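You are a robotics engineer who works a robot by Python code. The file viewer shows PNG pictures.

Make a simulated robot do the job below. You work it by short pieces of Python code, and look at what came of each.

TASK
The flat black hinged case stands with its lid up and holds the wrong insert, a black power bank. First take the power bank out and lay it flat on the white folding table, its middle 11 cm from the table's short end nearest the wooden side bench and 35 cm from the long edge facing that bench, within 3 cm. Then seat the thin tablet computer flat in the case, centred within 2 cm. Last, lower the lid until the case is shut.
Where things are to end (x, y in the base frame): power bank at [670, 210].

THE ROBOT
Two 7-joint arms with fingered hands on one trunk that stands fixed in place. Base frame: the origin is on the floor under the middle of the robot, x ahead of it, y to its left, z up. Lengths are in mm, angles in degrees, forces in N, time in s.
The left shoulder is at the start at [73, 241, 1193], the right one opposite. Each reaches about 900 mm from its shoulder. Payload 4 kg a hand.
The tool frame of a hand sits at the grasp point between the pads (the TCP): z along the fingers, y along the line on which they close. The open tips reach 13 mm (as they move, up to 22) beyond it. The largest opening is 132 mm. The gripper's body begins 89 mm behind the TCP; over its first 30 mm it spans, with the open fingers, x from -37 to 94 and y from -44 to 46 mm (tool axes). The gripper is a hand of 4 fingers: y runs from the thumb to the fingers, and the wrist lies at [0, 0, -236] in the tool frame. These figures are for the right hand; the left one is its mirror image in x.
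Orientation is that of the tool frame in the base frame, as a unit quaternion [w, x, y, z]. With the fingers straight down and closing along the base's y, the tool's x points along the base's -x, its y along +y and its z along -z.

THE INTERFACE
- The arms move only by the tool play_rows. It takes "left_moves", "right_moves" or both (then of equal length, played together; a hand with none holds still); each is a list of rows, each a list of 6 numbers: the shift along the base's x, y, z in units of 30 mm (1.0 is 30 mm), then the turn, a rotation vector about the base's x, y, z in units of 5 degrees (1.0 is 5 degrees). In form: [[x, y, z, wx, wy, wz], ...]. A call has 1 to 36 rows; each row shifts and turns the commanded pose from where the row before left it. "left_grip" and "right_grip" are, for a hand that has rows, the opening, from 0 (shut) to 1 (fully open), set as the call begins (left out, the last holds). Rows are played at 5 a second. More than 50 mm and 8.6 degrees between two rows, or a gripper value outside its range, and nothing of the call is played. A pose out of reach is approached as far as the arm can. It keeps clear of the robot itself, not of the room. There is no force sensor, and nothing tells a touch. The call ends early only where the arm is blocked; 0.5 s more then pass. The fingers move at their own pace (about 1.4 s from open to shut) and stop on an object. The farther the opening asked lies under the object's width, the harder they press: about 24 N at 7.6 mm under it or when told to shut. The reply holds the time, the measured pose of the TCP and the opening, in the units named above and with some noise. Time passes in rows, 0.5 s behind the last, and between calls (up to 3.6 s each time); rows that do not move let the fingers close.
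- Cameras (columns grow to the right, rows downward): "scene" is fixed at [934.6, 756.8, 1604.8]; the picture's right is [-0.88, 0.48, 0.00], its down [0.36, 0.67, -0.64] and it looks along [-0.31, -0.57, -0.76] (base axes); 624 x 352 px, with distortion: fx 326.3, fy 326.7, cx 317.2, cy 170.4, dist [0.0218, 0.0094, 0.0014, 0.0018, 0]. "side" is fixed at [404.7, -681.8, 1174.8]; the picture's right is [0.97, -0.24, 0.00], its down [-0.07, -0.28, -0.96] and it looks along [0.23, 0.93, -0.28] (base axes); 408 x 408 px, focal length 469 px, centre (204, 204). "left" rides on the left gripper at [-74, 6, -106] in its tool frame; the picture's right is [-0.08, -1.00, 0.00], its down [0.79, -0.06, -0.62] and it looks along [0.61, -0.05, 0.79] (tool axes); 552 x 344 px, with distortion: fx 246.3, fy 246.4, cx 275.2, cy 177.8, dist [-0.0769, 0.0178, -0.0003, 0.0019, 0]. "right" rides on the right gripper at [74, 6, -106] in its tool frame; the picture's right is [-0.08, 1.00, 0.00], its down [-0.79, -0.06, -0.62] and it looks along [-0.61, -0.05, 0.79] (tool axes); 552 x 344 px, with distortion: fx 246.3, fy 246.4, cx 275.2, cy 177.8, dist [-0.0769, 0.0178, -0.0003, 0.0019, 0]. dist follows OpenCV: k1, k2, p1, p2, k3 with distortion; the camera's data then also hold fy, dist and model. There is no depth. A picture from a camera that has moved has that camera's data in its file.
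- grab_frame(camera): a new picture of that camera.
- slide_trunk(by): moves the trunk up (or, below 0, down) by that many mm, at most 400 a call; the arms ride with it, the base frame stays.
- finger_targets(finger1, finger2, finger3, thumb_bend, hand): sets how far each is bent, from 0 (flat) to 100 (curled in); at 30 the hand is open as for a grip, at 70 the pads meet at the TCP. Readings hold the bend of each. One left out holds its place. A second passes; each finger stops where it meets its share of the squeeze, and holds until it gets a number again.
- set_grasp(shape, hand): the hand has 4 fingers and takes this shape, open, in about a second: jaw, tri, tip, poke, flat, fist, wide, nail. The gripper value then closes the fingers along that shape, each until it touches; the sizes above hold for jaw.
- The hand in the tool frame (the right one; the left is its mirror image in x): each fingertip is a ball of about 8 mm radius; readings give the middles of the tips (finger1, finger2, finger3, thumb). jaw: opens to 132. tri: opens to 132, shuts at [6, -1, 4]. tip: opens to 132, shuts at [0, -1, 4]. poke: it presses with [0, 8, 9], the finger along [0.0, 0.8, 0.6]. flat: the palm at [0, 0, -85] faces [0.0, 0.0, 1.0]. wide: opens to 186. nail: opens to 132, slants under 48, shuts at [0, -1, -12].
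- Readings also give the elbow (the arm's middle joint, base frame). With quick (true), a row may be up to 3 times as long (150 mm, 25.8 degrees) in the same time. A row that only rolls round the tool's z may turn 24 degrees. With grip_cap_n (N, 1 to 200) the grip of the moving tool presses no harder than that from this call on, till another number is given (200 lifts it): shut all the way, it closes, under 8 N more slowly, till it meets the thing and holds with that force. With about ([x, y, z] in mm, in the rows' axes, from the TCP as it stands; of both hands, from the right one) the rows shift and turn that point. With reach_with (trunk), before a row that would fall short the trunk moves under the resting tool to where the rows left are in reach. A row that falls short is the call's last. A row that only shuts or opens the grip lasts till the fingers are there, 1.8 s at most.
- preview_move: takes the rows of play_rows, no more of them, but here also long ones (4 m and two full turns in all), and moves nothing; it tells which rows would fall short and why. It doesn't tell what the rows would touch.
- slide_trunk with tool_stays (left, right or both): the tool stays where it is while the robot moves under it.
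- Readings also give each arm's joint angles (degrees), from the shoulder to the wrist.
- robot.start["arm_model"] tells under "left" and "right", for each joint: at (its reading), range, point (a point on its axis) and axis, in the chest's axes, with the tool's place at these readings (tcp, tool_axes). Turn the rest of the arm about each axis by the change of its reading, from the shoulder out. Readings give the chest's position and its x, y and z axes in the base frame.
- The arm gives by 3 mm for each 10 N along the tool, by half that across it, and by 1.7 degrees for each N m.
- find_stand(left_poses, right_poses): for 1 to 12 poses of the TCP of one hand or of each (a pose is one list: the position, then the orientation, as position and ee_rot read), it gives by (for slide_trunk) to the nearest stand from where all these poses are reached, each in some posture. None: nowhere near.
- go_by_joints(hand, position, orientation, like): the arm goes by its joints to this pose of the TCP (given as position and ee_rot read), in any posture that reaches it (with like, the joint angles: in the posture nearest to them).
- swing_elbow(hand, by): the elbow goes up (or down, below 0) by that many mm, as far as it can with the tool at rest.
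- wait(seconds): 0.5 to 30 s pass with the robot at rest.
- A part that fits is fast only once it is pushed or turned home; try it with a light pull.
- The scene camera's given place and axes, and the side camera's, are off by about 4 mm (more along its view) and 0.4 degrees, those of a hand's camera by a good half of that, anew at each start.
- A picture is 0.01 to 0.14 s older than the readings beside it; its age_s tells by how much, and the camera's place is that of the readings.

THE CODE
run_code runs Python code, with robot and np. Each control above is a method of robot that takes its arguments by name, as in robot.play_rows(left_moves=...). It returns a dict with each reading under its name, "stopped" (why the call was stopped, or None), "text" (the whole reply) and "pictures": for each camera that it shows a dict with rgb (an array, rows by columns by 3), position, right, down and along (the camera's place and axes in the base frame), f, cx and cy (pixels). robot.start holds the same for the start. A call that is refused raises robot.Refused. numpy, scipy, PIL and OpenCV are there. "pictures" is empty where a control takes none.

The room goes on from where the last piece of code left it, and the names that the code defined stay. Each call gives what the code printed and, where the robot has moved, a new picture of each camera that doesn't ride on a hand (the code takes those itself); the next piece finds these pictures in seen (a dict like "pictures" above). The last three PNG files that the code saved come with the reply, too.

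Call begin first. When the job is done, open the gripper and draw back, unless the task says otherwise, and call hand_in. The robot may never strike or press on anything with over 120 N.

Request:
begin()

```text
The code runs in /workdir/runs/start0.
t: 0.0
left_position: [461.8, 291.9, 1126.9]
left_ee_rot: [0.0, 0.0, 1.0, 0.0]
left_finger_gap: 132.0
left_shape: jaw
left_bend: [30.0, 30.0, 30.0, 30.0]
left_fingertips: [[-22.9, 73.5, 5.3], [1.0, 74.0, 5.2], [23.4, 74.2, 5.2], [0.0, -76.4, 4.4]]
left_joint angles: [168.8, -8.7, -15.7, 110.4, 14.9, -56.9, 68.8]
left_elbow: [196.6, 197.3, 1514.1]
right_position: [491.4, -158.3, 1119.8]
right_ee_rot: [-0.001, 0.0, 1.0, -0.001]
right_finger_gap: 131.8
right_shape: jaw
right_bend: [30.0, 30.0, 30.0, 30.0]
right_fingertips: [[23.2, 73.8, 4.8], [-0.5, 74.3, 4.8], [-23.1, 73.7, 4.6], [0.2, -75.5, 3.2]]
right_joint angles: [157.0, 18.1, 32.1, 103.5, 147.5, 63.8, 128.9]
right_elbow: [251.9, -331.1, 1473.7]
trunk travel left (down, up): [-206.0, 145.0]
chest position: [52.4, 0.3, 1195.2]
chest axes: [[0.9962, 0.0, -0.0873], [0.0, 1.0, 0.0], [0.0873, 0.0, 0.9962]]
at 0 s; pictures: scene, side
```

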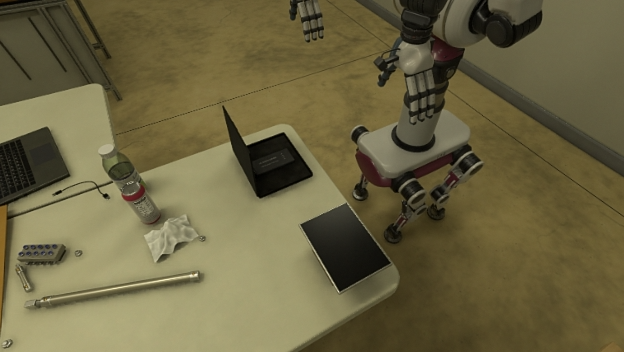

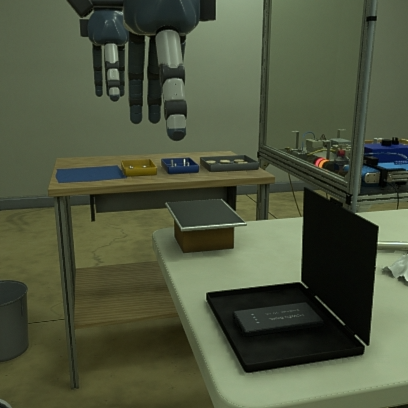

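```python
from PIL import Image
import cv2, json
print(robot.start.keys())
print(robot.start['arm_model'])
def save(p,name,s=2,crop=None):
    im=Image.fromarray(np.asarray(p['rgb']).astype(np.uint8))
    if crop: im=im.crop(crop)
    im=im.resize((int(im.width*s),int(im.height*s)),Image.LANCZOS); im.save(name)
P0=robot.start['pictures']
for k,v in P0.items(): print(k,{a:b for a,b in v.items() if a!='rgb'})
L=robot.grab_frame(camera='left'); R=robot.grab_frame(camera='right')
print(L.keys())
save(P0['scene'],'a.png',3)
save(L['pictures']['left'],'b.png'); save(R['pictures']['right'],'c.png')
print({a:b for a,b in L['pictures']['left'].items() if a!='rgb'})
```

```text
dict_keys(['stopped', 'text', 't', 'left_position', 'left_ee_rot', 'left_finger_gap', 'left_shape', 'left_bend', 'left_fingertips', 'left_joint angles', 'left_elbow', 'right_position', 'right_ee_rot', 'right_finger_gap', 'right_shape', 'right_bend', 'right_fingertips', 'right_joint angles', 'right_elbow', 'trunk travel left (down, up)', 'chest position', 'chest axes', 'pictures', 'arm_model'])
{'left': {'at': [168.75, -8.7, -15.67, 110.4, 14.91, -56.86, 68.79], 'range': [[-66.0, 170.0], [-23.0, 147.0], [-147.0, 147.0], [2.0, 144.0], [-164.0, 164.0], [-115.0, 115.0], [-172.0, 172.0]], 'point': [[20.0, 170.2, 0.0], [20.0, 241.2, 0.0], [39.9, 225.6, 99.8], [115.2, 197.4, 328.2], [214.4, 226.6, 306.0], [392.2, 291.9, 203.4], [397.0, 291.9, 148.6]], 'axis': [[0.0, -1.0, 0.0], [-0.9808, 0.0, 0.1951], [-0.1928, 0.1513, -0.9695], [-0.2365, 0.9517, 0.1956], [-0.8254, -0.303, 0.4764], [0.3605, -0.9322, 0.0316], [-0.0874, 0.0, 0.9962]], 'slides': [False, False, False, False, False, False, False], 'tcp': [412.9, 291.9, -32.0], 'tool_axes': [[-0.9962, -0.0001, -0.0874], [-0.0001, 1.0, 0.0], [0.0874, 0.0, -0.9962]]}, 'right':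 {'at': [156.97, 18.06, 32.07, 103.51, 147.54, 63.79, 128.89], 'range': [[-66.0, 170.0], [-23.0, 147.0], [-147.0, 147.0], [2.0, 144.0], [-164.0, 164.0], [-115.0, 115.0], [-172.0, 172.0]], 'point': [[20.0, -170.2, 0.0], [20.0, -241.2, 0.0], [58.3, -273.1, 90.1], [173.4, -332.2, 294.8], [264.8, -280.7, 280.9], [422.9, -159.3, 199.2], [427.6, -159.4, 144.4]], 'axis': [[0.0, -1.0, 0.0], [0.9203, 0.0, -0.3913], [0.372, -0.3099, 0.875], [-0.3859, 0.8056, 0.4495], [0.7339, 0.5633, -0.3796], [-0.6256, 0.7782, -0.0548], [0.0869, -0.0003, -0.9962]], 'slides': [False, False, False, False, False, False, False], 'tcp': [443.4, -159.4, -36.3], 'tool_axes': [[-0.9962, -0.0002, -0.0869], [-0.0001, 1.0, -0.0003], [0.0869, -0.0003, -0.9962]]}}
scene {'position': array([ 934.6,  756.8, 1604.8]), 'right': array([-0.8795,  0.4759,  0.    ]), 'down': array([ 0.3638,  0.6724, -0.6446]), 'along': array([-0.3067, -0.5669, -0.7645]), 'f': 326.3, 'cx': 317.2, 'cy': 170.4, 'fy': 326.7, 'dist': array([0.0218, 0.0094, 0.0014, 0.0018, 0.    ]), 'model': 'radial', 'age_s': 0.067}
right {'position': array([ 417.7, -153.4, 1225.4]), 'right': array([ 7.840e-02,  9.969e-01, -2.000e-04]), 'down': array([ 0.7849, -0.0616,  0.6164]), 'along': array([ 0.6146, -0.0485, -0.7874]), 'f': 246.3, 'cx': 275.2, 'cy': 177.8, 'fy': 246.4, 'dist': array([-0.0769,  0.0178, -0.0003,  0.0019,  0.    ]), 'model': 'radial', 'age_s': 0.038}
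left {'position': array([ 536. ,  298.2, 1232.4]), 'right': array([ 7.81e-02, -9.97e-01, -4.00e-04]), 'down': array([-0.7845, -0.0617,  0.6171]), 'along': array([-0.6153, -0.0478, -0.7869]), 'f': 246.3, 'cx': 275.2, 'cy': 177.8, 'fy': 246.4, 'dist': array([-0.0769,  0.0178, -0.0003,  0.0019,  0.    ]), 'model': 'radial', 'age_s': 0.049}
side {'position': array([ 404.7, -681.8, 1174.8]), 'right': array([ 0.9703, -0.242 ,  0.    ]), 'down': array([-0.0687, -0.2756, -0.9588]), 'along': array([ 0.2321,  0.9303, -0.284 ]), 'f': 469.3, 'cx': 204.0, 'cy': 204.0, 'age_s': 0.063}
dict_keys(['stopped', 'text', 'taken', 'pictures'])
{'position': array([ 536. ,  298.2, 1232.4]), 'right': array([ 7.81e-02, -9.97e-01, -4.00e-04]), 'down': array([-0.7845, -0.0617,  0.6171]), 'along': array([-0.6153, -0.0478, -0.7869]), 'f': 246.3, 'cx': 275.2, 'cy': 177.8, 'fy': 246.4, 'dist': array([-0.0769,  0.0178, -0.0003,  0.0019,  0.    ]), 'model': 'radial', 'age_s': 0.049}
at 0 s; pictures: a.png, b.png, c.png
```

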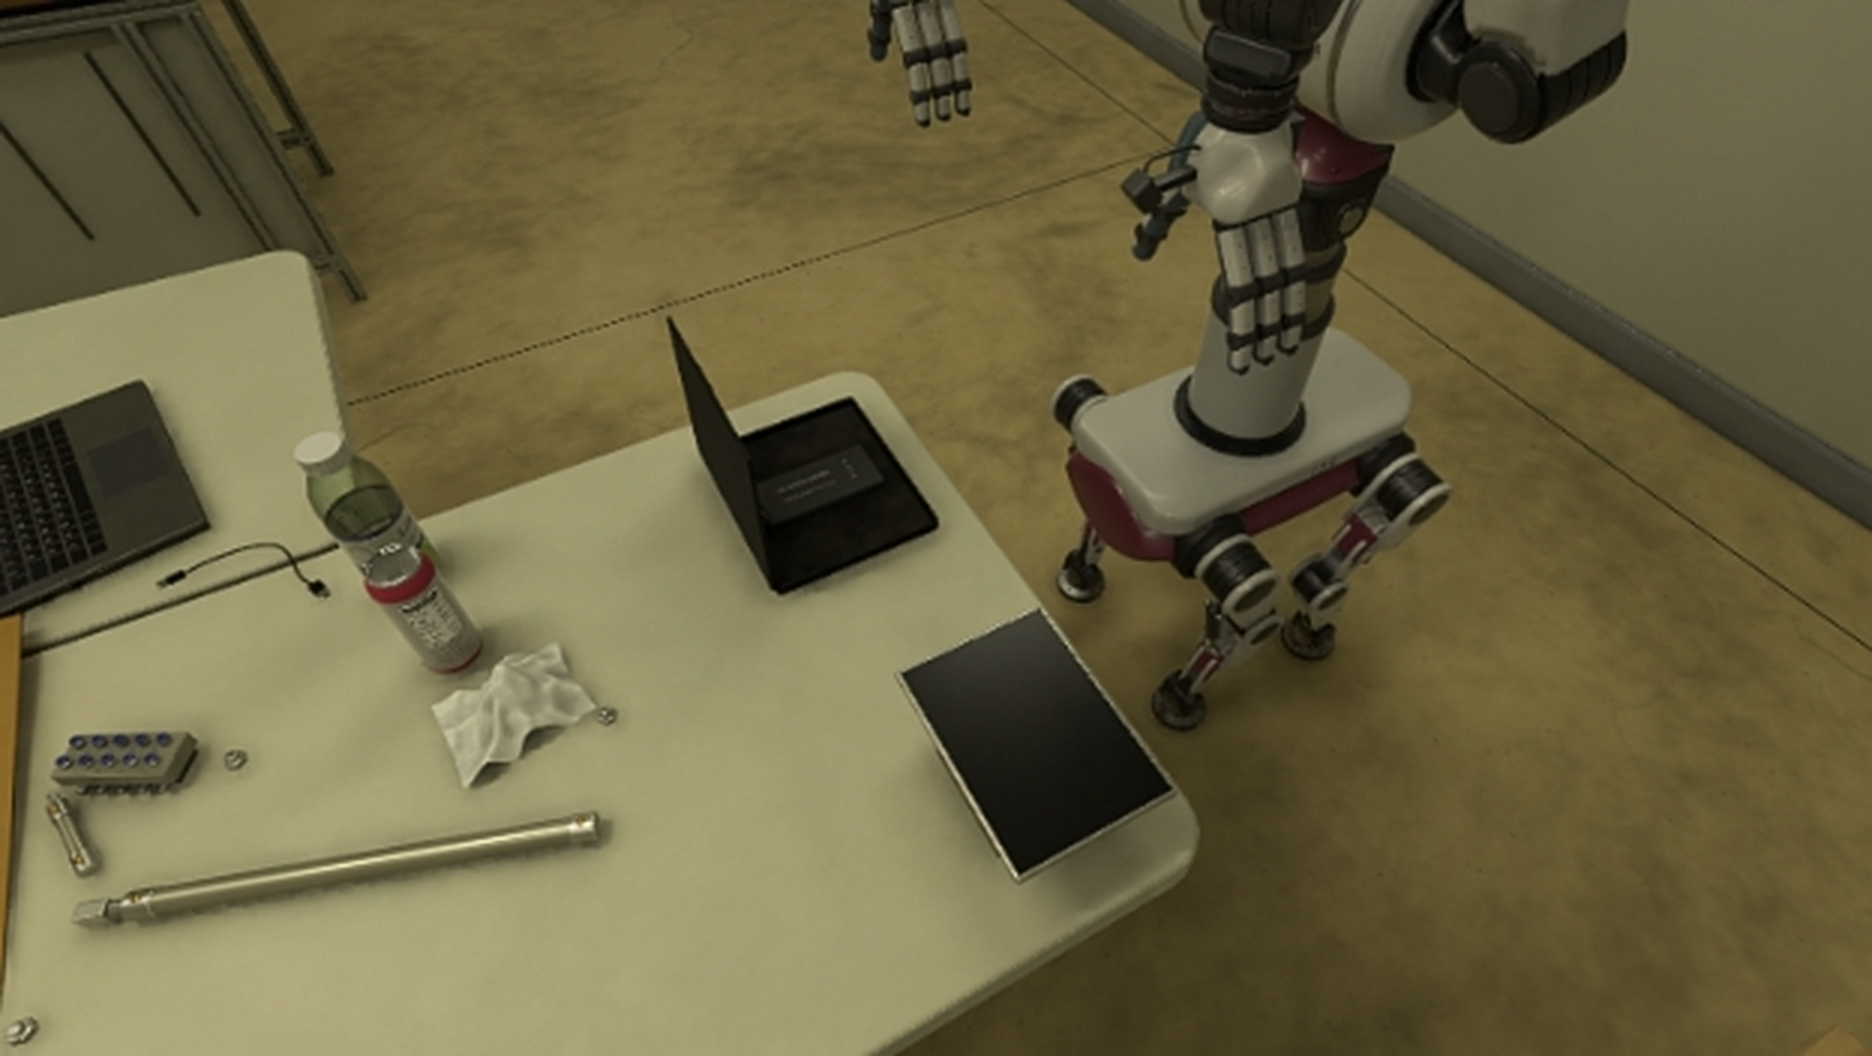

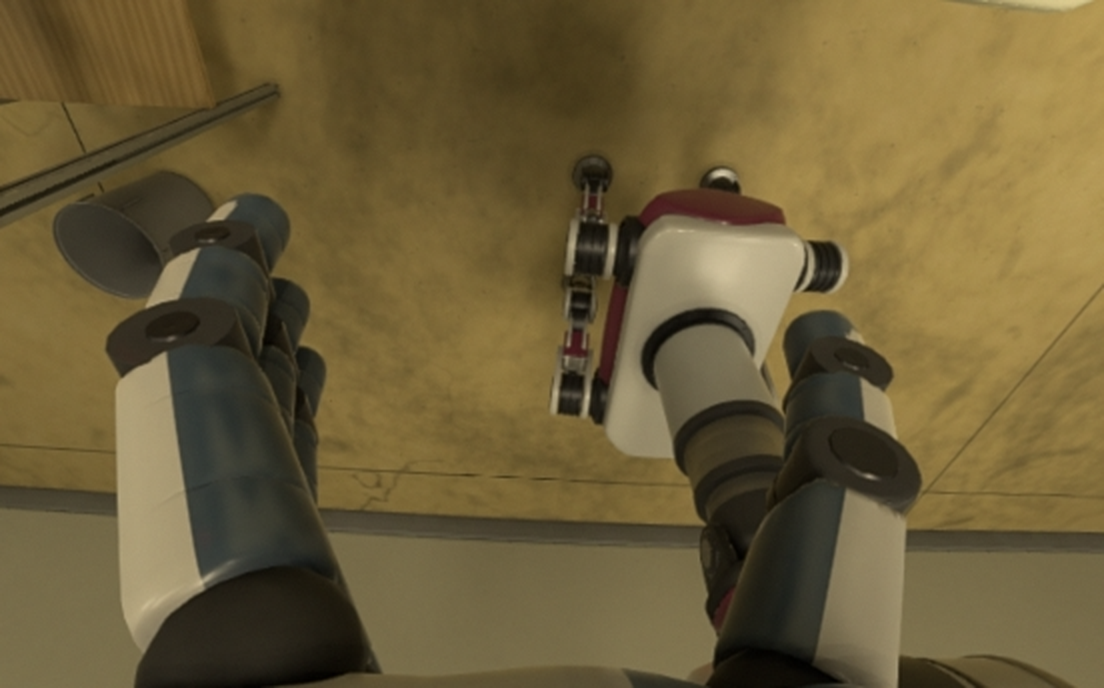

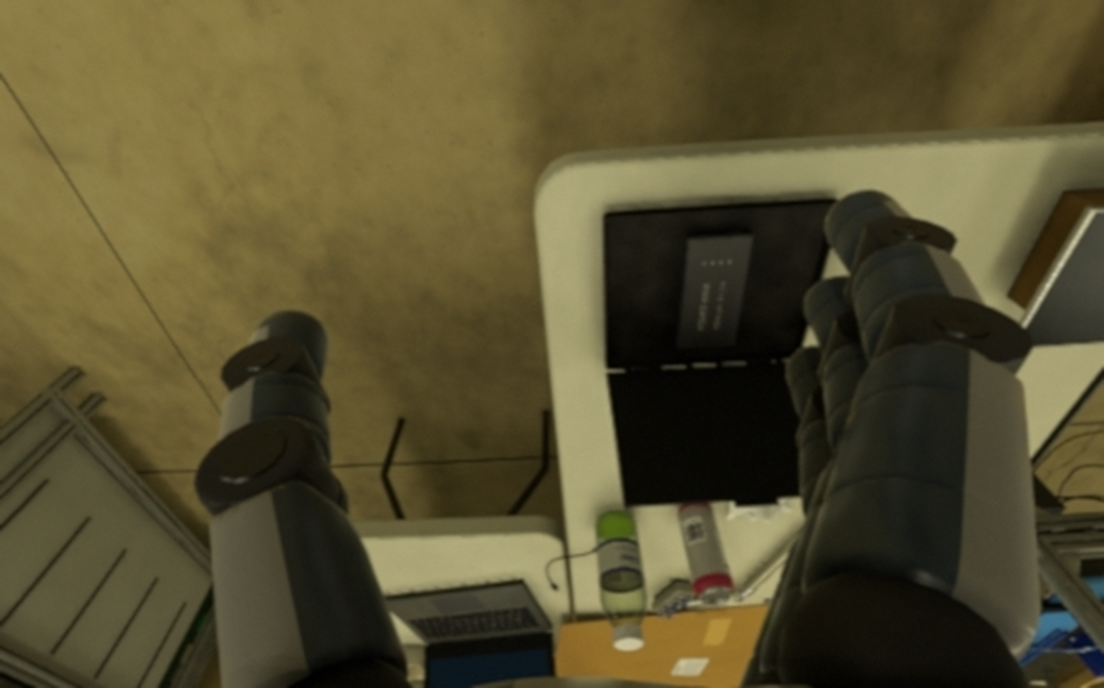

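```python
def ray(p,u,v):
    K=np.array([[p['f'],0,p['cx']],[0,p.get('fy',p['f']),p['cy']],[0,0,1.]])
    d=np.array(p.get('dist',np.zeros(5)),float)
    x,y=cv2.undistortPoints(np.array([[[u,v]]],float),K,d)[0,0]
    r=x*np.array(p['right'])+y*np.array(p['down'])+np.array(p['along'])
    return np.array(p['position'],float), r/np.linalg.norm(r)
def onz(p,u,v,z):
    o,r=ray(p,u,v); return o+r*(z-o[2])/r[2]
def proj(p,X):
    X=np.atleast_2d(np.array(X,float))-p['position']
    c=np.stack([X@p['right'],X@p['down'],X@p['along']],1)
    K=np.array([[p['f'],0,p['cx']],[0,p.get('fy',p['f']),p['cy']],[0,0,1.]])
    uv,_=cv2.projectPoints(c,np.zeros(3),np.zeros(3),K,np.array(p.get('dist',np.zeros(5)),float))
    return uv[:,0]
def tri(*obs):
    A=np.zeros((3,3));b=np.zeros(3);rs=[]
    for p,u,v in obs:
        o,r=ray(p,u,v);M=np.eye(3)-np.outer(r,r);A+=M;b+=M@o;rs.append((o,M))
    X=np.linalg.solve(A,b)
    return X.round(1),[round(float(np.linalg.norm(M@(X-o))),1) for o,M in rs]
from PIL import ImageDraw
def zoom(p,name,box,s=6,gam=1.0,step=10,pts=None,lines=None):
    a=np.asarray(p['rgb']).astype(float)/255
    a=(a**gam*255).astype(np.uint8)
    im=Image.fromarray(a).crop(box); im=im.resize((im.width*s,im.height*s),Image.BICUBIC)
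    d=ImageDraw.Draw(im)
    def T(u,v): return ((u-box[0]+.5)*s,(v-box[1]+.5)*s)
    if step:
      for u in range((box[0]//step+1)*step,box[2],step):
        x=T(u,0)[0]; d.line([x,0,x,8],fill=(0,255,255)); d.text((x+2,8),str(u),fill=(0,255,255))
      for v in range((box[1]//step+1)*step,box[3],step):
        y=T(0,v)[1]; d.line([0,y,8,y],fill=(0,255,255)); d.text((10,y-5),str(v),fill=(0,255,255))
    if pts is not None:
        for u,v in proj(p,pts):
            x,y=T(u,v); d.ellipse([x-3,y-3,x+3,y+3],outline=(255,0,0))
    if lines is not None:
        for ln in lines:
            ln=np.array(ln,float)
            q=np.concatenate([np.linspace(ln[i],ln[i+1],8) for i in range(len(ln)-1)])
            d.line([T(u,v) for u,v in proj(p,q)],fill=(255,0,0))
    im.save(name)
S0=P0['scene'];D0=P0['side'];R0=P0['right']
zoom(S0,'a.png',(210,95,410,305),6,0.6)
zoom(D0,'b.png',(145,175,408,408),5,0.6)
zoom(R0,'c.png',(260,60,552,280),5,0.6)
```

```text
at 0 s; pictures: a.png, b.png, c.png
```

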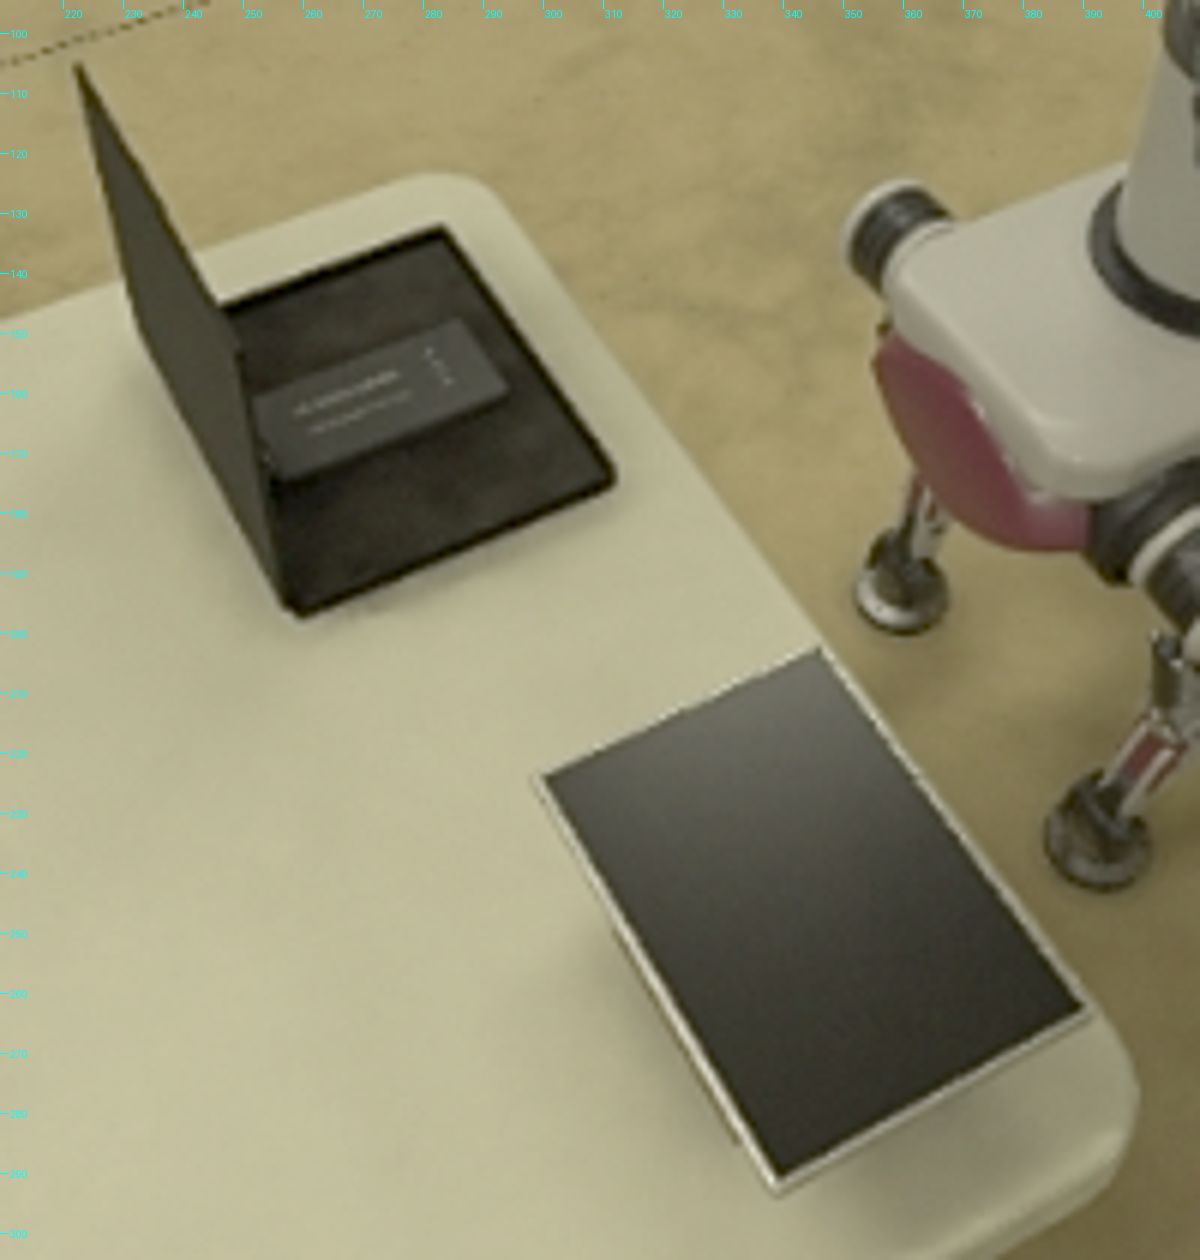

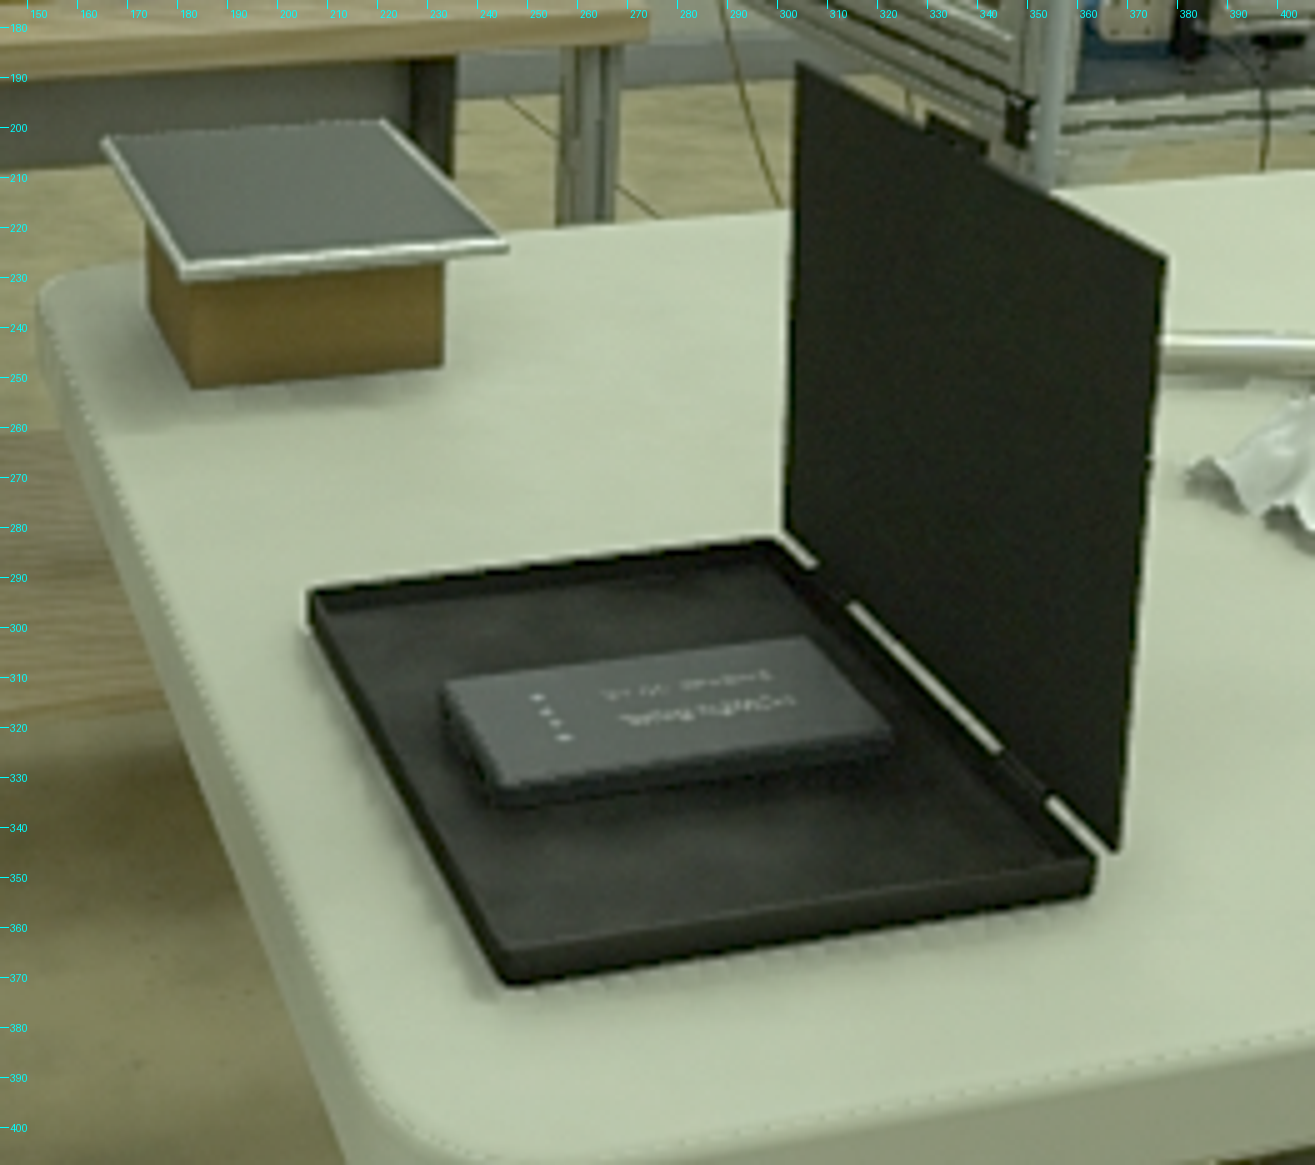

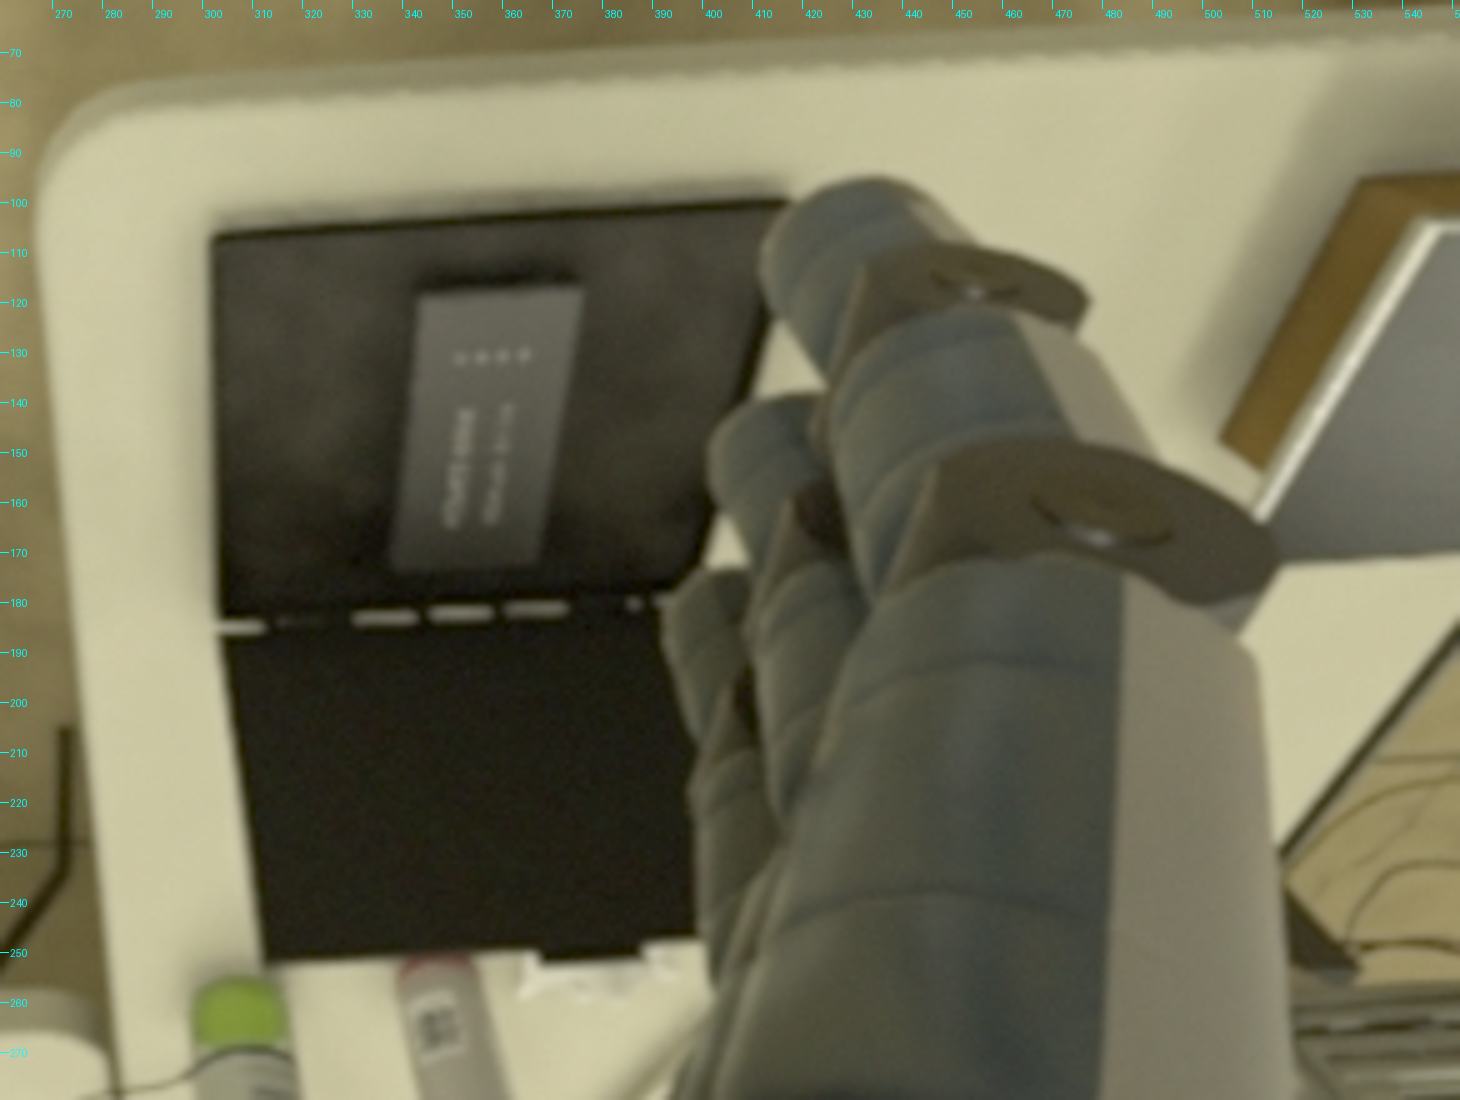

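```python
def Z(p,box,s): return lambda x,y:(p,box[0]+x/s-.5,box[1]+y/s-.5)
s_=Z(S0,(210,95),6); d_=Z(D0,(145,175),5); r_=Z(R0,(260,60),5)
print('case front right top',tri(s_(444,225),d_(503,950),r_(211,236)))
print('case front left top',tri(s_(617,468),d_(307,591),r_(792,198)))
print('case back left top',tri(s_(297,600),d_(778,537)))
print('case back right top',tri(d_(1097,858),r_(219,620)))
print('lid top right',tri(s_(77,62),d_(1168,259),r_(265,966)))
print('lid top left',tri(s_(240,350),d_(797,60)))
print('lid bottom right',tri(d_(1120,852),r_(219,636),s_(137,330)))
print('pb FR',tri(s_(460,317),d_(497,785),r_(419,295)))
print('pb FL',tri(s_(509,387),d_(443,682),r_(585,287)))
print('pb BL',tri(s_(282,479),d_(807,636),r_(537,565)))
print('pb BR',tri(d_(893,730),r_(390,571)))
print('tab FR',tri(s_(821,645),d_(180,264),r_(1427,220)))
print('tab BR',tri(s_(532,776),d_(508,241)))
print('tab BL',tri(s_(777,1192),d_(384,119)))
print('tab FL',tri(s_(1093,1012),d_(102,138)))
print('box FR bot',tri(d_(192,389),r_(1358,180)))
print('box BR bot',tri(d_(443,367),r_(1218,438)))
```

```text
case front right top (array([ 611.8, -112.7,  745.9]), [1.8, 2.1, 3.0])
case front left top (array([610.3, 120.8, 748.2]), [1.0, 1.6, 2.3])
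case back left top (array([806.3, 121.1, 748.8]), [1.5, 1.5])
case back right top (array([ 809.2, -114.1,  749.7]), [2.5, 2.5])
lid top right (array([ 808.8, -113.6,  950.2]), [3.7, 1.6, 4.6])
lid top left (array([805.6, 126.2, 949.2]), [0.1, 0.1])
lid bottom right (array([ 816.9, -113.2,  750.1]), [1.9, 4.5, 3.0])
pb FR (array([639.4, -28.8, 749.8]), [1.1, 3.3, 4.3])
pb FL (array([640. ,  38.9, 751.7]), [1.9, 2.2, 3.7])
pb BL (array([783.2,  39.9, 751.5]), [2.3, 2.6, 4.5])
pb BR (array([781.9, -31.9, 752.7]), [3.2, 3.2])
tab FR (array([601.5, 318.9, 817.6]), [0.4, 2.7, 3.0])
tab BR (array([756.9, 317.2, 816.2]), [0.0, 0.0])
tab BL (array([756.5, 533.9, 817. ]), [1.4, 1.4])
tab FL (array([598.5, 533. , 817.1]), [0.3, 0.3])
box FR bot (array([618.1, 371.6, 734.6]), [4.3, 4.3])
box BR bot (array([746.8, 373.6, 733.1]), [3.4, 3.4])
at 0 s; pictures: none, as the robot has not moved
```

```python
from scipy.spatial.transform import Rotation as Rot
def q2R(q): return Rot.from_quat([q[1],q[2],q[3],q[0]])
def R2q(R):
    x,y,z,w=R.as_quat(); return [float(w),float(x),float(y),float(z)]
DOWN=q2R([0,0,1,0])
def ori(yaw=0,pitch=0,roll=0):
    # yaw about base z first, then lean about base y (neg: fingers point forward), about base x
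    return Rot.from_euler('x',roll,degrees=True)*Rot.from_euler('y',pitch,degrees=True)*Rot.from_euler('z',yaw,degrees=True)*DOWN
def pose(p,R): return [float(a) for a in p]+R2q(R)
for name,ps in {
 'pb0':[pose([711,5,745],ori(0)),pose([670,210,742],ori(0)),pose([690,100,880],ori(0))],
 'pb180':[pose([711,5,745],ori(180)),pose([670,210,742],ori(180)),pose([690,100,880],ori(180))],
 'tab90':[pose([678,426,815],ori(90)),pose([709,4,742],ori(90)),pose([690,200,880],ori(90))],
 'tab-90':[pose([678,426,815],ori(-90)),pose([709,4,742],ori(-90)),pose([690,200,880],ori(-90))]}.items():
    try:
        r=robot.find_stand(left_poses=ps); print(name,r['text'])
    except Exception as e: print(name,e)
r=robot.find_stand(right_poses=[pose([711,5,745],ori(0)),pose([670,210,742],ori(0))]);print(r)
```

```text
pb0 by: -200.0
pb180 by: -200.0
tab90 by: -200.0
tab-90 by: -200.0
{'stopped': None, 'text': 'by: None', 'by': None, 'pictures': {}}
at 0 s; pictures: scene, side
```

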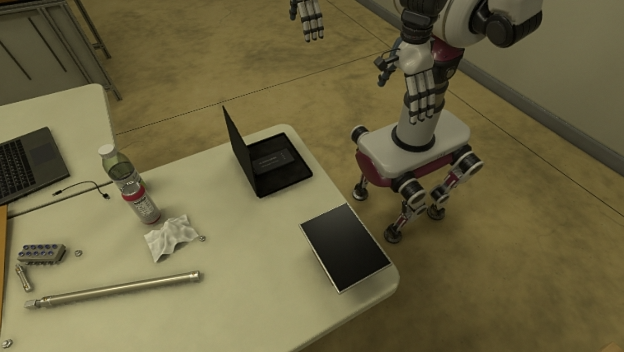

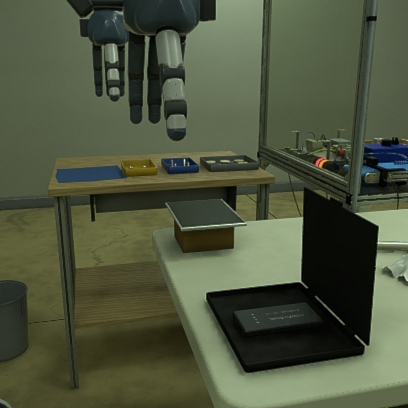

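```python
st={}
def upd(r,show=True):
    global st
    st={k:v for k,v in r.items() if k not in('pictures','text')}
    if show:
        print('stopped:',r.get('stopped'),'t',r.get('t'))
        for h in('left','right'):
            print(h,r[h+'_position'],r[h+'_ee_rot'],'gap',r[h+'_finger_gap'],'J',r[h+'_joint angles'],'elb',r[h+'_elbow'])
    return r
r=upd(robot.slide_trunk(by=-200)); print(r['text'])
```

```text
stopped: None t 2.2
left [498.3, 292.1, 870.9] [-0.163, 0.0, 0.987, 0.0] gap 132.0 J [169.1, -12.9, -19.2, 111.5, 20.6, -57.8, 63.3] elb [378.0, 172.7, 1312.8]
right [490.2, -158.1, 988.7] [0.001, 0.001, 1.0, -0.003] gap 131.8 J [169.5, 37.7, 56.9, 120.1, 128.7, 76.6, 155.0] elb [337.9, -431.9, 1281.1]
t: 2.2
left_position: [498.3, 292.1, 870.9]
left_ee_rot: [-0.163, 0.0, 0.987, 0.0]
left_finger_gap: 132.0
left_shape: jaw
left_bend: [30.0, 30.0, 30.0, 30.0]
left_fingertips: [[-22.9, 73.5, 5.3], [1.0, 74.0, 5.2], [23.4, 74.2, 5.2], [0.0, -76.4, 4.4]]
left_joint angles: [169.1, -12.9, -19.2, 111.5, 20.6, -57.8, 63.3]
left_elbow: [378.0, 172.7, 1312.8]
left hand out of reach, approached as far as the arm can: row 1 (row 1: the arm would meet the robot's body; short by 69.0 mm and 0.0 degrees)
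right_position: [490.2, -158.1, 988.7]
right_ee_rot: [0.001, 0.001, 1.0, -0.003]
right_finger_gap: 131.8
right_shape: jaw
right_bend: [30.0, 30.0, 30.0, 30.0]
right_fingertips: [[23.2, 73.8, 4.8], [-0.5, 74.3, 4.8], [-23.1, 73.7, 4.6], [0.2, -75.5, 3.2]]
right_joint angles: [169.5, 37.7, 56.9, 120.1, 128.7, 76.6, 155.0]
right_elbow: [337.9, -431.9, 1281.1]
trunk travel left (down, up): [-75.0, 276.0]
chest position: [138.9, -0.6, 1065.5]
chest axes: [[0.9078, -0.0001, -0.4194], [0.0, 1.0, -0.0001], [0.4194, 0.0001, 0.9078]]
the left hand was carried 38.0 mm aside
at 2 s; pictures: scene, side
```

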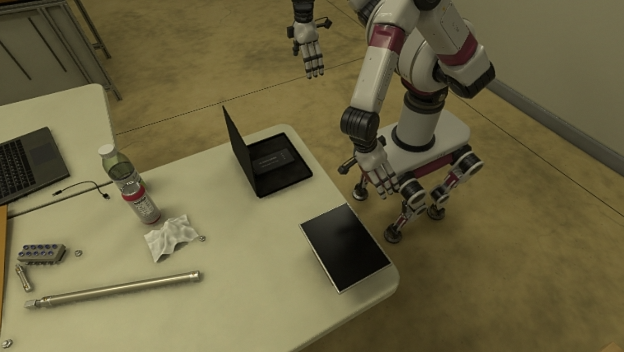

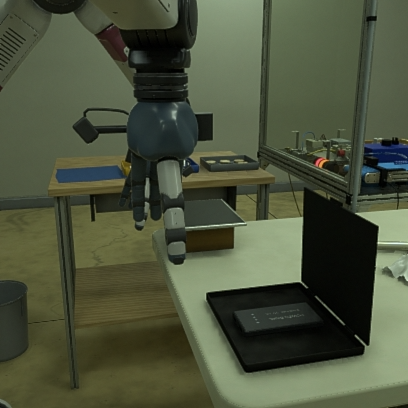

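```python
AM=robot.start['arm_model']
def fk(h,q,chest=None,full=False):
    m=AM[h]
    cp,ca=chest if chest is not None else (st['chest position'],st['chest axes'])
    C=np.array(ca,float).T; cp=np.array(cp,float)
    R=np.eye(3);t=np.zeros(3);pts=[]
    for i in range(7):
        a=np.array(m['axis'][i]);a=a/np.linalg.norm(a);p=np.array(m['point'][i])
        pts.append(cp+C@(R@p+t))
        Ri=Rot.from_rotvec(a*np.radians(q[i]-m['at'][i])).as_matrix()
        t=t+R@(p-Ri@p);R=R@Ri
    P=cp+C@(R@np.array(m['tcp'])+t); O=C@R@np.array(m['tool_axes']).T
    return (P,Rot.from_matrix(O),np.array(pts)) if full else (P,Rot.from_matrix(O))
for h in('left','right'):
    P,O,pts=fk(h,st[h+'_joint angles'],full=True);print(P.round(1),np.round(R2q(O),3));print(pts.round())
from scipy.optimize import least_squares
def ik(h,p,R,q0,chest=None,w=0.02):
    rg=np.array(AM[h]['range']);q0=np.clip(np.array(q0,float),rg[:,0]+1,rg[:,1]-1)
    def f(q):
        P,O=fk(h,q,chest);return np.r_[P-p,(O*R.inv()).as_rotvec()*300,w*(q-q0)]
    s=least_squares(f,q0,bounds=(rg[:,0],rg[:,1]),max_nfev=60)
    return s.x,np.linalg.norm(s.fun[:6])
def margin(h,q):
    rg=np.array(AM[h]['range']);return float(np.min(np.minimum(q-rg[:,0],rg[:,1]-q)))
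for name,ps in {
 'pb0':[pose([711,5,745],ori(0)),pose([670,210,742],ori(0)),pose([690,100,880],ori(0))],
 'pb180':[pose([711,5,745],ori(180)),pose([670,210,742],ori(180)),pose([690,100,880],ori(180))],
 'tab90':[pose([678,426,815],ori(90)),pose([709,4,742],ori(90)),pose([690,200,880],ori(90))],
 'tab-90':[pose([678,426,815],ori(-90)),pose([709,4,742],ori(-90)),pose([690,200,880],ori(-90))]}.items():
    r=robot.find_stand(left_poses=ps); print(name,r['text'])
rng=np.random.default_rng(0)
rg=np.array(AM['left']['range'])
for yaw in (0,90,180,-90):
  print('yaw',yaw)
  for k in range(8):
    q,e=ik('left',np.array([711,5,745.]),ori(yaw),rng.uniform(rg[:,0],rg[:,1]))
    if e<1: print(q.round(),round(margin('left',q)),fk('left',q,full=True)[2][3].round())
```

```text
[498.9 291.3 870.2] [-0.163  0.     0.987 -0.   ]
[[ 157.  170. 1057.]
 [ 157.  241. 1057.]
 [ 216.  218. 1139.]
 [ 377.  174. 1314.]
 [ 457.  209. 1255.]
 [ 575.  291. 1094.]
 [ 557.  291. 1042.]]
[ 490.8 -159.7  989.6] [ 0.001  0.001  1.    -0.002]
[[ 157. -171. 1057.]
 [ 157. -242. 1057.]
 [ 204. -305. 1124.]
 [ 337. -431. 1282.]
 [ 402. -348. 1277.]
 [ 491. -159. 1226.]
 [ 491. -159. 1171.]]
pb0 by: 0.0
pb180 by: 0.0
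tab90 by: 0.0
tab-90 by: 0.0
yaw 0
[118.   3.  68.  58. -76. -74. 143.] 26 [ 501.  230. 1064.]
[123.   0.  57.  58. -64. -67. 140.] 23 [ 499.  216. 1090.]
[ 90.  -0. 125.  58.  50. 103. -44.] 12 [476. 213. 930.]
yaw 90
[136. -16.  19.  58. 164.  54.  31.] 0 [ 474.  138. 1146.]
[117.   3.  69.  58. 104.  74.  53.] 26 [ 501.  230. 1062.]
[ 90.  -0. 125.  58.  50. 103.  46.] 12 [476. 213. 930.]
[130.  -6.  41.  58. 135.  60.  44.] 17 [ 491.  187. 1122.]
[ 92.   1. 120.  58.  55. 101.  47.] 14 [480. 220. 939.]
yaw 180
[133. -10.  31.  58. 147.  56. 129.] 13 [ 484.  167. 1135.]
[133. -10.  31.  58. 147.  56. 129.] 13 [ 485.  167. 1135.]
[114.   4.  76.  58. -83. -78. -37.] 27 [ 501.  235. 1046.]
[ 88.  -2. 131.  58.  44. 105. 134.] 10 [471. 204. 919.]
yaw -90
[129.  -5.  42.  58. -46. -60.  44.] 18 [ 492.  189. 1120.]
[ 102.    5.  100.   58.   75.   90. -128.] 25 [494. 238. 987.]
[128.  -3.  46.  58. -52. -62.  46.] 20 [ 495.  198. 1112.]
[  95.    2.  115.   58. -120.  -98.   49.] 17 [484. 226. 950.]
[107.   5.  89.  58. -95. -85.  53.] 28 [ 499.  240. 1012.]
[  91.    0.  123.   58. -128. -102.   47.] 13 [478. 217. 934.]
at 2 s; pictures: scene, side
```

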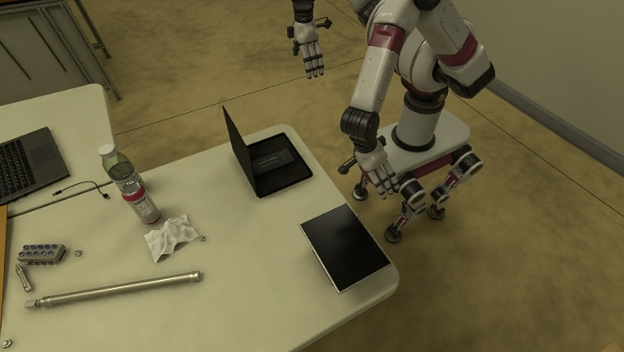

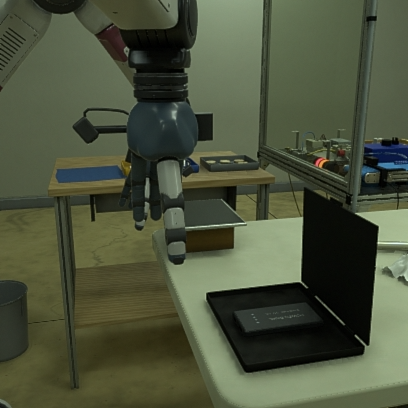

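```python
def cur(h): return np.array(st[h+'_position'],float),q2R(st[h+'_ee_rot'])
def mkrows(p0,R0,p1,R1,step=25,astep=6,n=None):
    dp=np.array(p1,float)-p0; rv=(R1*R0.inv()).as_rotvec(degrees=True)
    if n is None: n=int(max(1,np.ceil(np.linalg.norm(dp)/step),np.ceil(np.linalg.norm(rv)/astep)))
    return [[float(a) for a in np.r_[dp/n/30,rv/n/5]] for _ in range(n)]
def path(h,wps,step=25,astep=6):
    p,R=cur(h);rows=[]
    for p1,R1 in wps:
        R1=R if R1 is None else R1; p1=p if p1 is None else np.array(p1,float)
        rows+=mkrows(p,R,p1,R1,step,astep);p,R=p1,R1
    return rows
def play(h,rows,show=True,**kw):
    for i in range(0,len(rows),36):
        r=robot.play_rows(**{h+'_moves':rows[i:i+36]},**kw)
        upd(r,False)
        bad=[l for l in r['text'].split('\n') if 'reach' in l or 'block' in l or 'short' in l or 'carried' in l]
        if bad or r['stopped']: print('!!',r['stopped'],bad); break
    if show: rep(h)
    return r
def rep(h):
    p,R=cur(h);e=(R*DOWN.inv()).as_euler('zyx',degrees=True)
    print(h,'t',st['t'],p,'yaw/pitch/roll',e.round(1),'gap',st[h+'_finger_gap'],'J',st[h+'_joint angles'],'chest',st['chest position'])
def go(h,wps,step=25,astep=6,**kw): return play(h,path(h,wps,step,astep),**kw)
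def prev(h,wps,step=25,astep=6):
    rows=path(h,wps,step,astep)
    if len(rows)>36: rows=path(h,wps,1000,1000)
    print(robot.preview_move(**{h+'_moves':rows})['text'])
def grab(c): return robot.grab_frame(camera=c)['pictures'][c]
wp=[([600,320,930],ori(0,-8)),([660,400,940],ori(-45)),([678,426,930],ori(-90))]
prev('left',wp)
```

```text
left hand would fall short: row 1, 2, 3, 4, 5 (row 1: the arm would meet the robot's body; short by 6.0 mm and 1.0 degrees; another posture of the arm reaches the last pose; with reach_with the robot looks for a place from which the rows are in reach)
left fingertips at the last pose, as now bent (base frame): [[753.0, 403.0, 924.0], [753.0, 426.0, 924.0], [753.0, 449.0, 924.0], [603.0, 425.0, 925.0]]
at 2 s; pictures: scene, side
```

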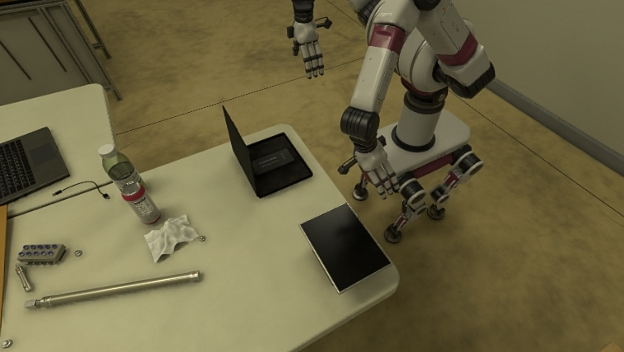

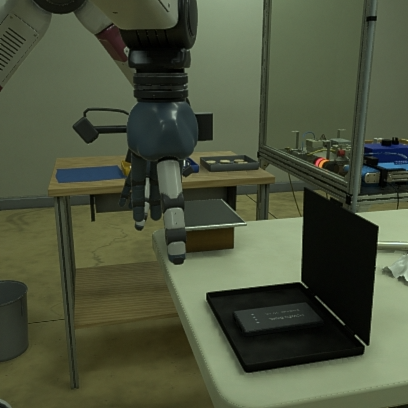

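```python
r=upd(robot.swing_elbow(hand='left',by=-100))
prev('left',wp)
```

```text
stopped: None t 3.0
left [498.2, 292.3, 871.1] [-0.162, 0.0, 0.987, 0.0] gap 132.0 J [168.5, -14.9, -21.0, 111.5, 23.3, -58.6, 60.9] elb [378.5, 161.4, 1308.3]
right [490.1, -157.8, 988.7] [0.0, 0.0, 1.0, -0.002] gap 131.8 J [169.6, 37.7, 56.9, 120.0, 128.8, 76.7, 154.9] elb [337.2, -433.2, 1282.4]
left hand would fall short: row 1, 2, 3, 4, 5 (row 1: the arm would meet the robot's body; short by 6.0 mm and 1.0 degrees; another posture of the arm reaches the last pose; with reach_with the robot looks for a place from which the rows are in reach)
left fingertips at the last pose, as now bent (base frame): [[753.0, 402.0, 924.0], [753.0, 425.0, 924.0], [753.0, 448.0, 924.0], [603.0, 425.0, 925.0]]
at 3 s; pictures: scene, side
```

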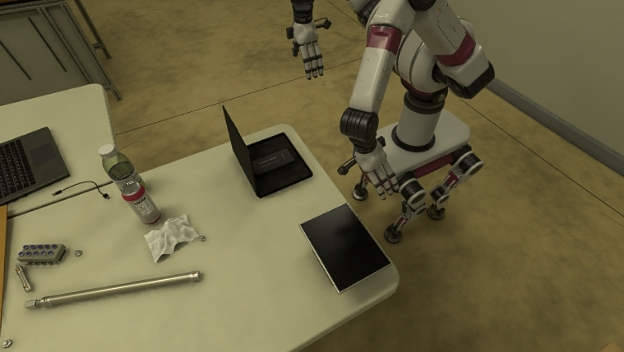

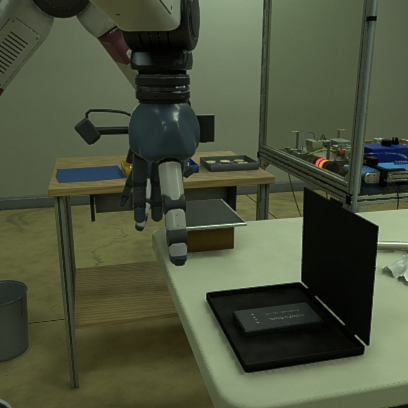

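```python
p,R=cur('left')
for d in ([40,0,0],[0,40,0],[0,0,40],[40,0,30],[0,-40,0],[60,-40,30],[100,-60,20]):
    print(d); prev('left',[(p+d,R)])
print('rot'); prev('left',[(p+[40,0,10],ori(0,0))])
for tgt,R1 in (([560,280,930],ori(0)),([600,260,930],ori(-45))):
    q,e=ik('left',np.array(tgt,float),R1,[130,40,60,90,-60,-90,80]);print(q.round(),e,fk('left',q,full=True)[2][3].round())
```

```text
[40, 0, 0]
every row is in reach
left fingertips at the last pose, as now bent (base frame): [[560.0, 366.0, 858.0], [538.0, 366.0, 865.0], [516.0, 366.0, 872.0], [538.0, 216.0, 866.0]]
[0, 40, 0]
every row is in reach
left fingertips at the last pose, as now bent (base frame): [[520.0, 406.0, 858.0], [498.0, 406.0, 865.0], [476.0, 406.0, 872.0], [498.0, 256.0, 866.0]]
[0, 0, 40]
left hand would fall short: row 1, 2 (row 1: the arm would meet the robot's body; short by 9.0 mm and 0.0 degrees; another posture of the arm reaches the last pose; with reach_with the robot looks for a place from which the rows are in reach)
left fingertips at the last pose, as now bent (base frame): [[520.0, 366.0, 898.0], [498.0, 366.0, 905.0], [476.0, 366.0, 912.0], [498.0, 216.0, 906.0]]
[40, 0, 30]
every row is in reach
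left fingertips at the last pose, as now bent (base frame): [[560.0, 366.0, 888.0], [538.0, 366.0, 895.0], [516.0, 366.0, 902.0], [538.0, 216.0, 896.0]]
[0, -40, 0]
left hand would fall short: row 1, 2 (row 1: the arm would meet the robot's body; short by 7.0 mm and 0.0 degrees; another posture of the arm reaches the last pose; with reach_with the robot looks for a place from which the rows are in reach)
left fingertips at the last pose, as now bent (base frame): [[520.0, 326.0, 858.0], [498.0, 326.0, 865.0], [476.0, 326.0, 872.0], [498.0, 176.0, 866.0]]
[60, -40, 30]
every row is in reach
left fingertips at the last pose, as now bent (base frame): [[580.0, 326.0, 888.0], [558.0, 326.0, 895.0], [536.0, 326.0, 902.0], [558.0, 176.0, 896.0]]
[100, -60, 20]
every row is in reach
left fingertips at the last pose, as now bent (base frame): [[620.0, 306.0, 878.0], [598.0, 306.0, 885.0], [576.0, 306.0, 892.0], [598.0, 156.0, 886.0]]
rot
left hand would fall short: row 1, 2, 3, 4 (row 1: the arm would meet the robot's body; short by 3.0 mm and 1.0 degrees; another posture of the arm reaches the last pose; with reach_with the robot looks for a place from which the rows are in reach)
left fingertips at the last pose, as now bent (base frame): [[563.0, 366.0, 875.0], [540.0, 366.0, 875.0], [517.0, 366.0, 875.0], [540.0, 216.0, 876.0]]
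[153.  55.  61. 112. -70. -86. 141.] 0.01000627423181007 [ 338.  507. 1179.]
[147.  49.  66. 104. -70. -86.  94.] 0.004302634587464487 [ 372.  482. 1177.]
at 3 s; pictures: scene, side
```

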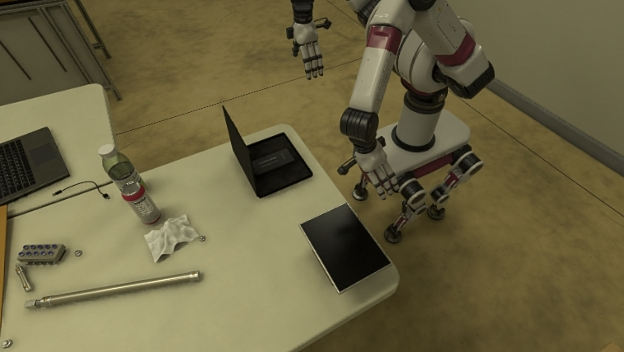

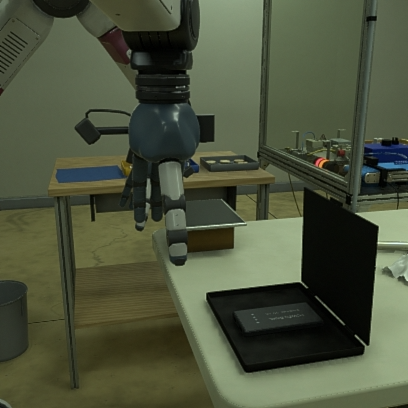

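```python
p,R=cur('left')
w=[(p+[60,0,30],R),([630,290,935],ori(0,8))]
prev('left',w)
go('left',w)
print(st['left_elbow'])
q,e=ik('left',np.array([640,300,940.]),ori(-45),[140,40,60,90,-60,-90,90]);print(q.round(),e,fk('left',q,full=True)[2][3].round())
```

```text
every row is in reach
left fingertips at the last pose, as now bent (base frame): [[653.0, 364.0, 926.0], [630.0, 363.0, 929.0], [608.0, 363.0, 932.0], [631.0, 213.0, 930.0]]
left t 4.8 [631.2 289.5 934.1] yaw/pitch/roll [ 0.   8.4 -0. ] gap 132.0 J [164.9, -12.3, -23.0, 86.5, 23.5, -68.9, 66.8] chest [139.3, -0.6, 1065.0]
[395.8, 182.6, 1297.5]
[148.  48.  62.  92. -69. -87.  84.] 0.001526744088083138 [ 375.  476. 1182.]
at 5 s; pictures: scene, side
```

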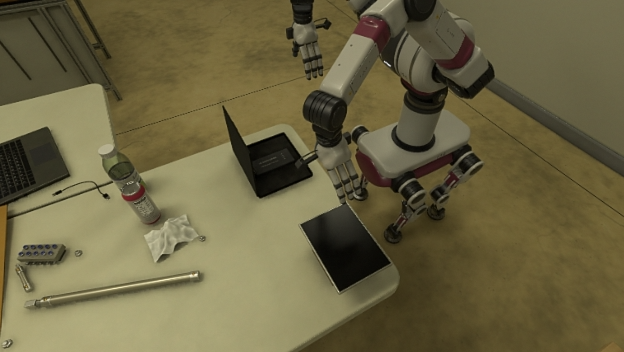

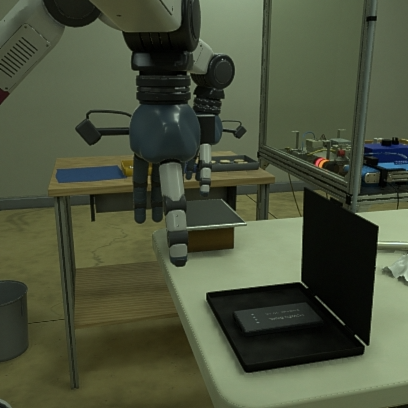

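```python
r=upd(robot.go_by_joints(hand='left',position=[640,300,945],orientation=R2q(ori(-45)),like=[float(a) for a in q]))
go('left',[([670,400,930],ori(-90))])
L1=grab('left'); save(L1,'a.png',2.5)
```

```text
stopped: None t 7.6
left [639.4, 300.5, 944.7] [0.0, 0.382, 0.924, -0.002] gap 132.1 J [150.9, 46.9, 59.1, 92.2, -66.3, -86.1, 83.1] elb [377.0, 472.7, 1190.7]
right [490.5, -158.6, 988.0] [-0.001, 0.0, 1.0, -0.002] gap 131.8 J [169.9, 37.8, 57.1, 120.0, 129.0, 76.9, 154.9] elb [338.6, -429.8, 1279.8]
left t 9.6 [670.5 398.4 931.7] yaw/pitch/roll [-90.1  -0.2   0.1] gap 132.1 J [147.3, 51.9, 59.8, 79.9, -70.8, -89.1, 22.7] chest [143.4, -0.4, 1061.5]
at 10 s; pictures: scene, side, a.png
```

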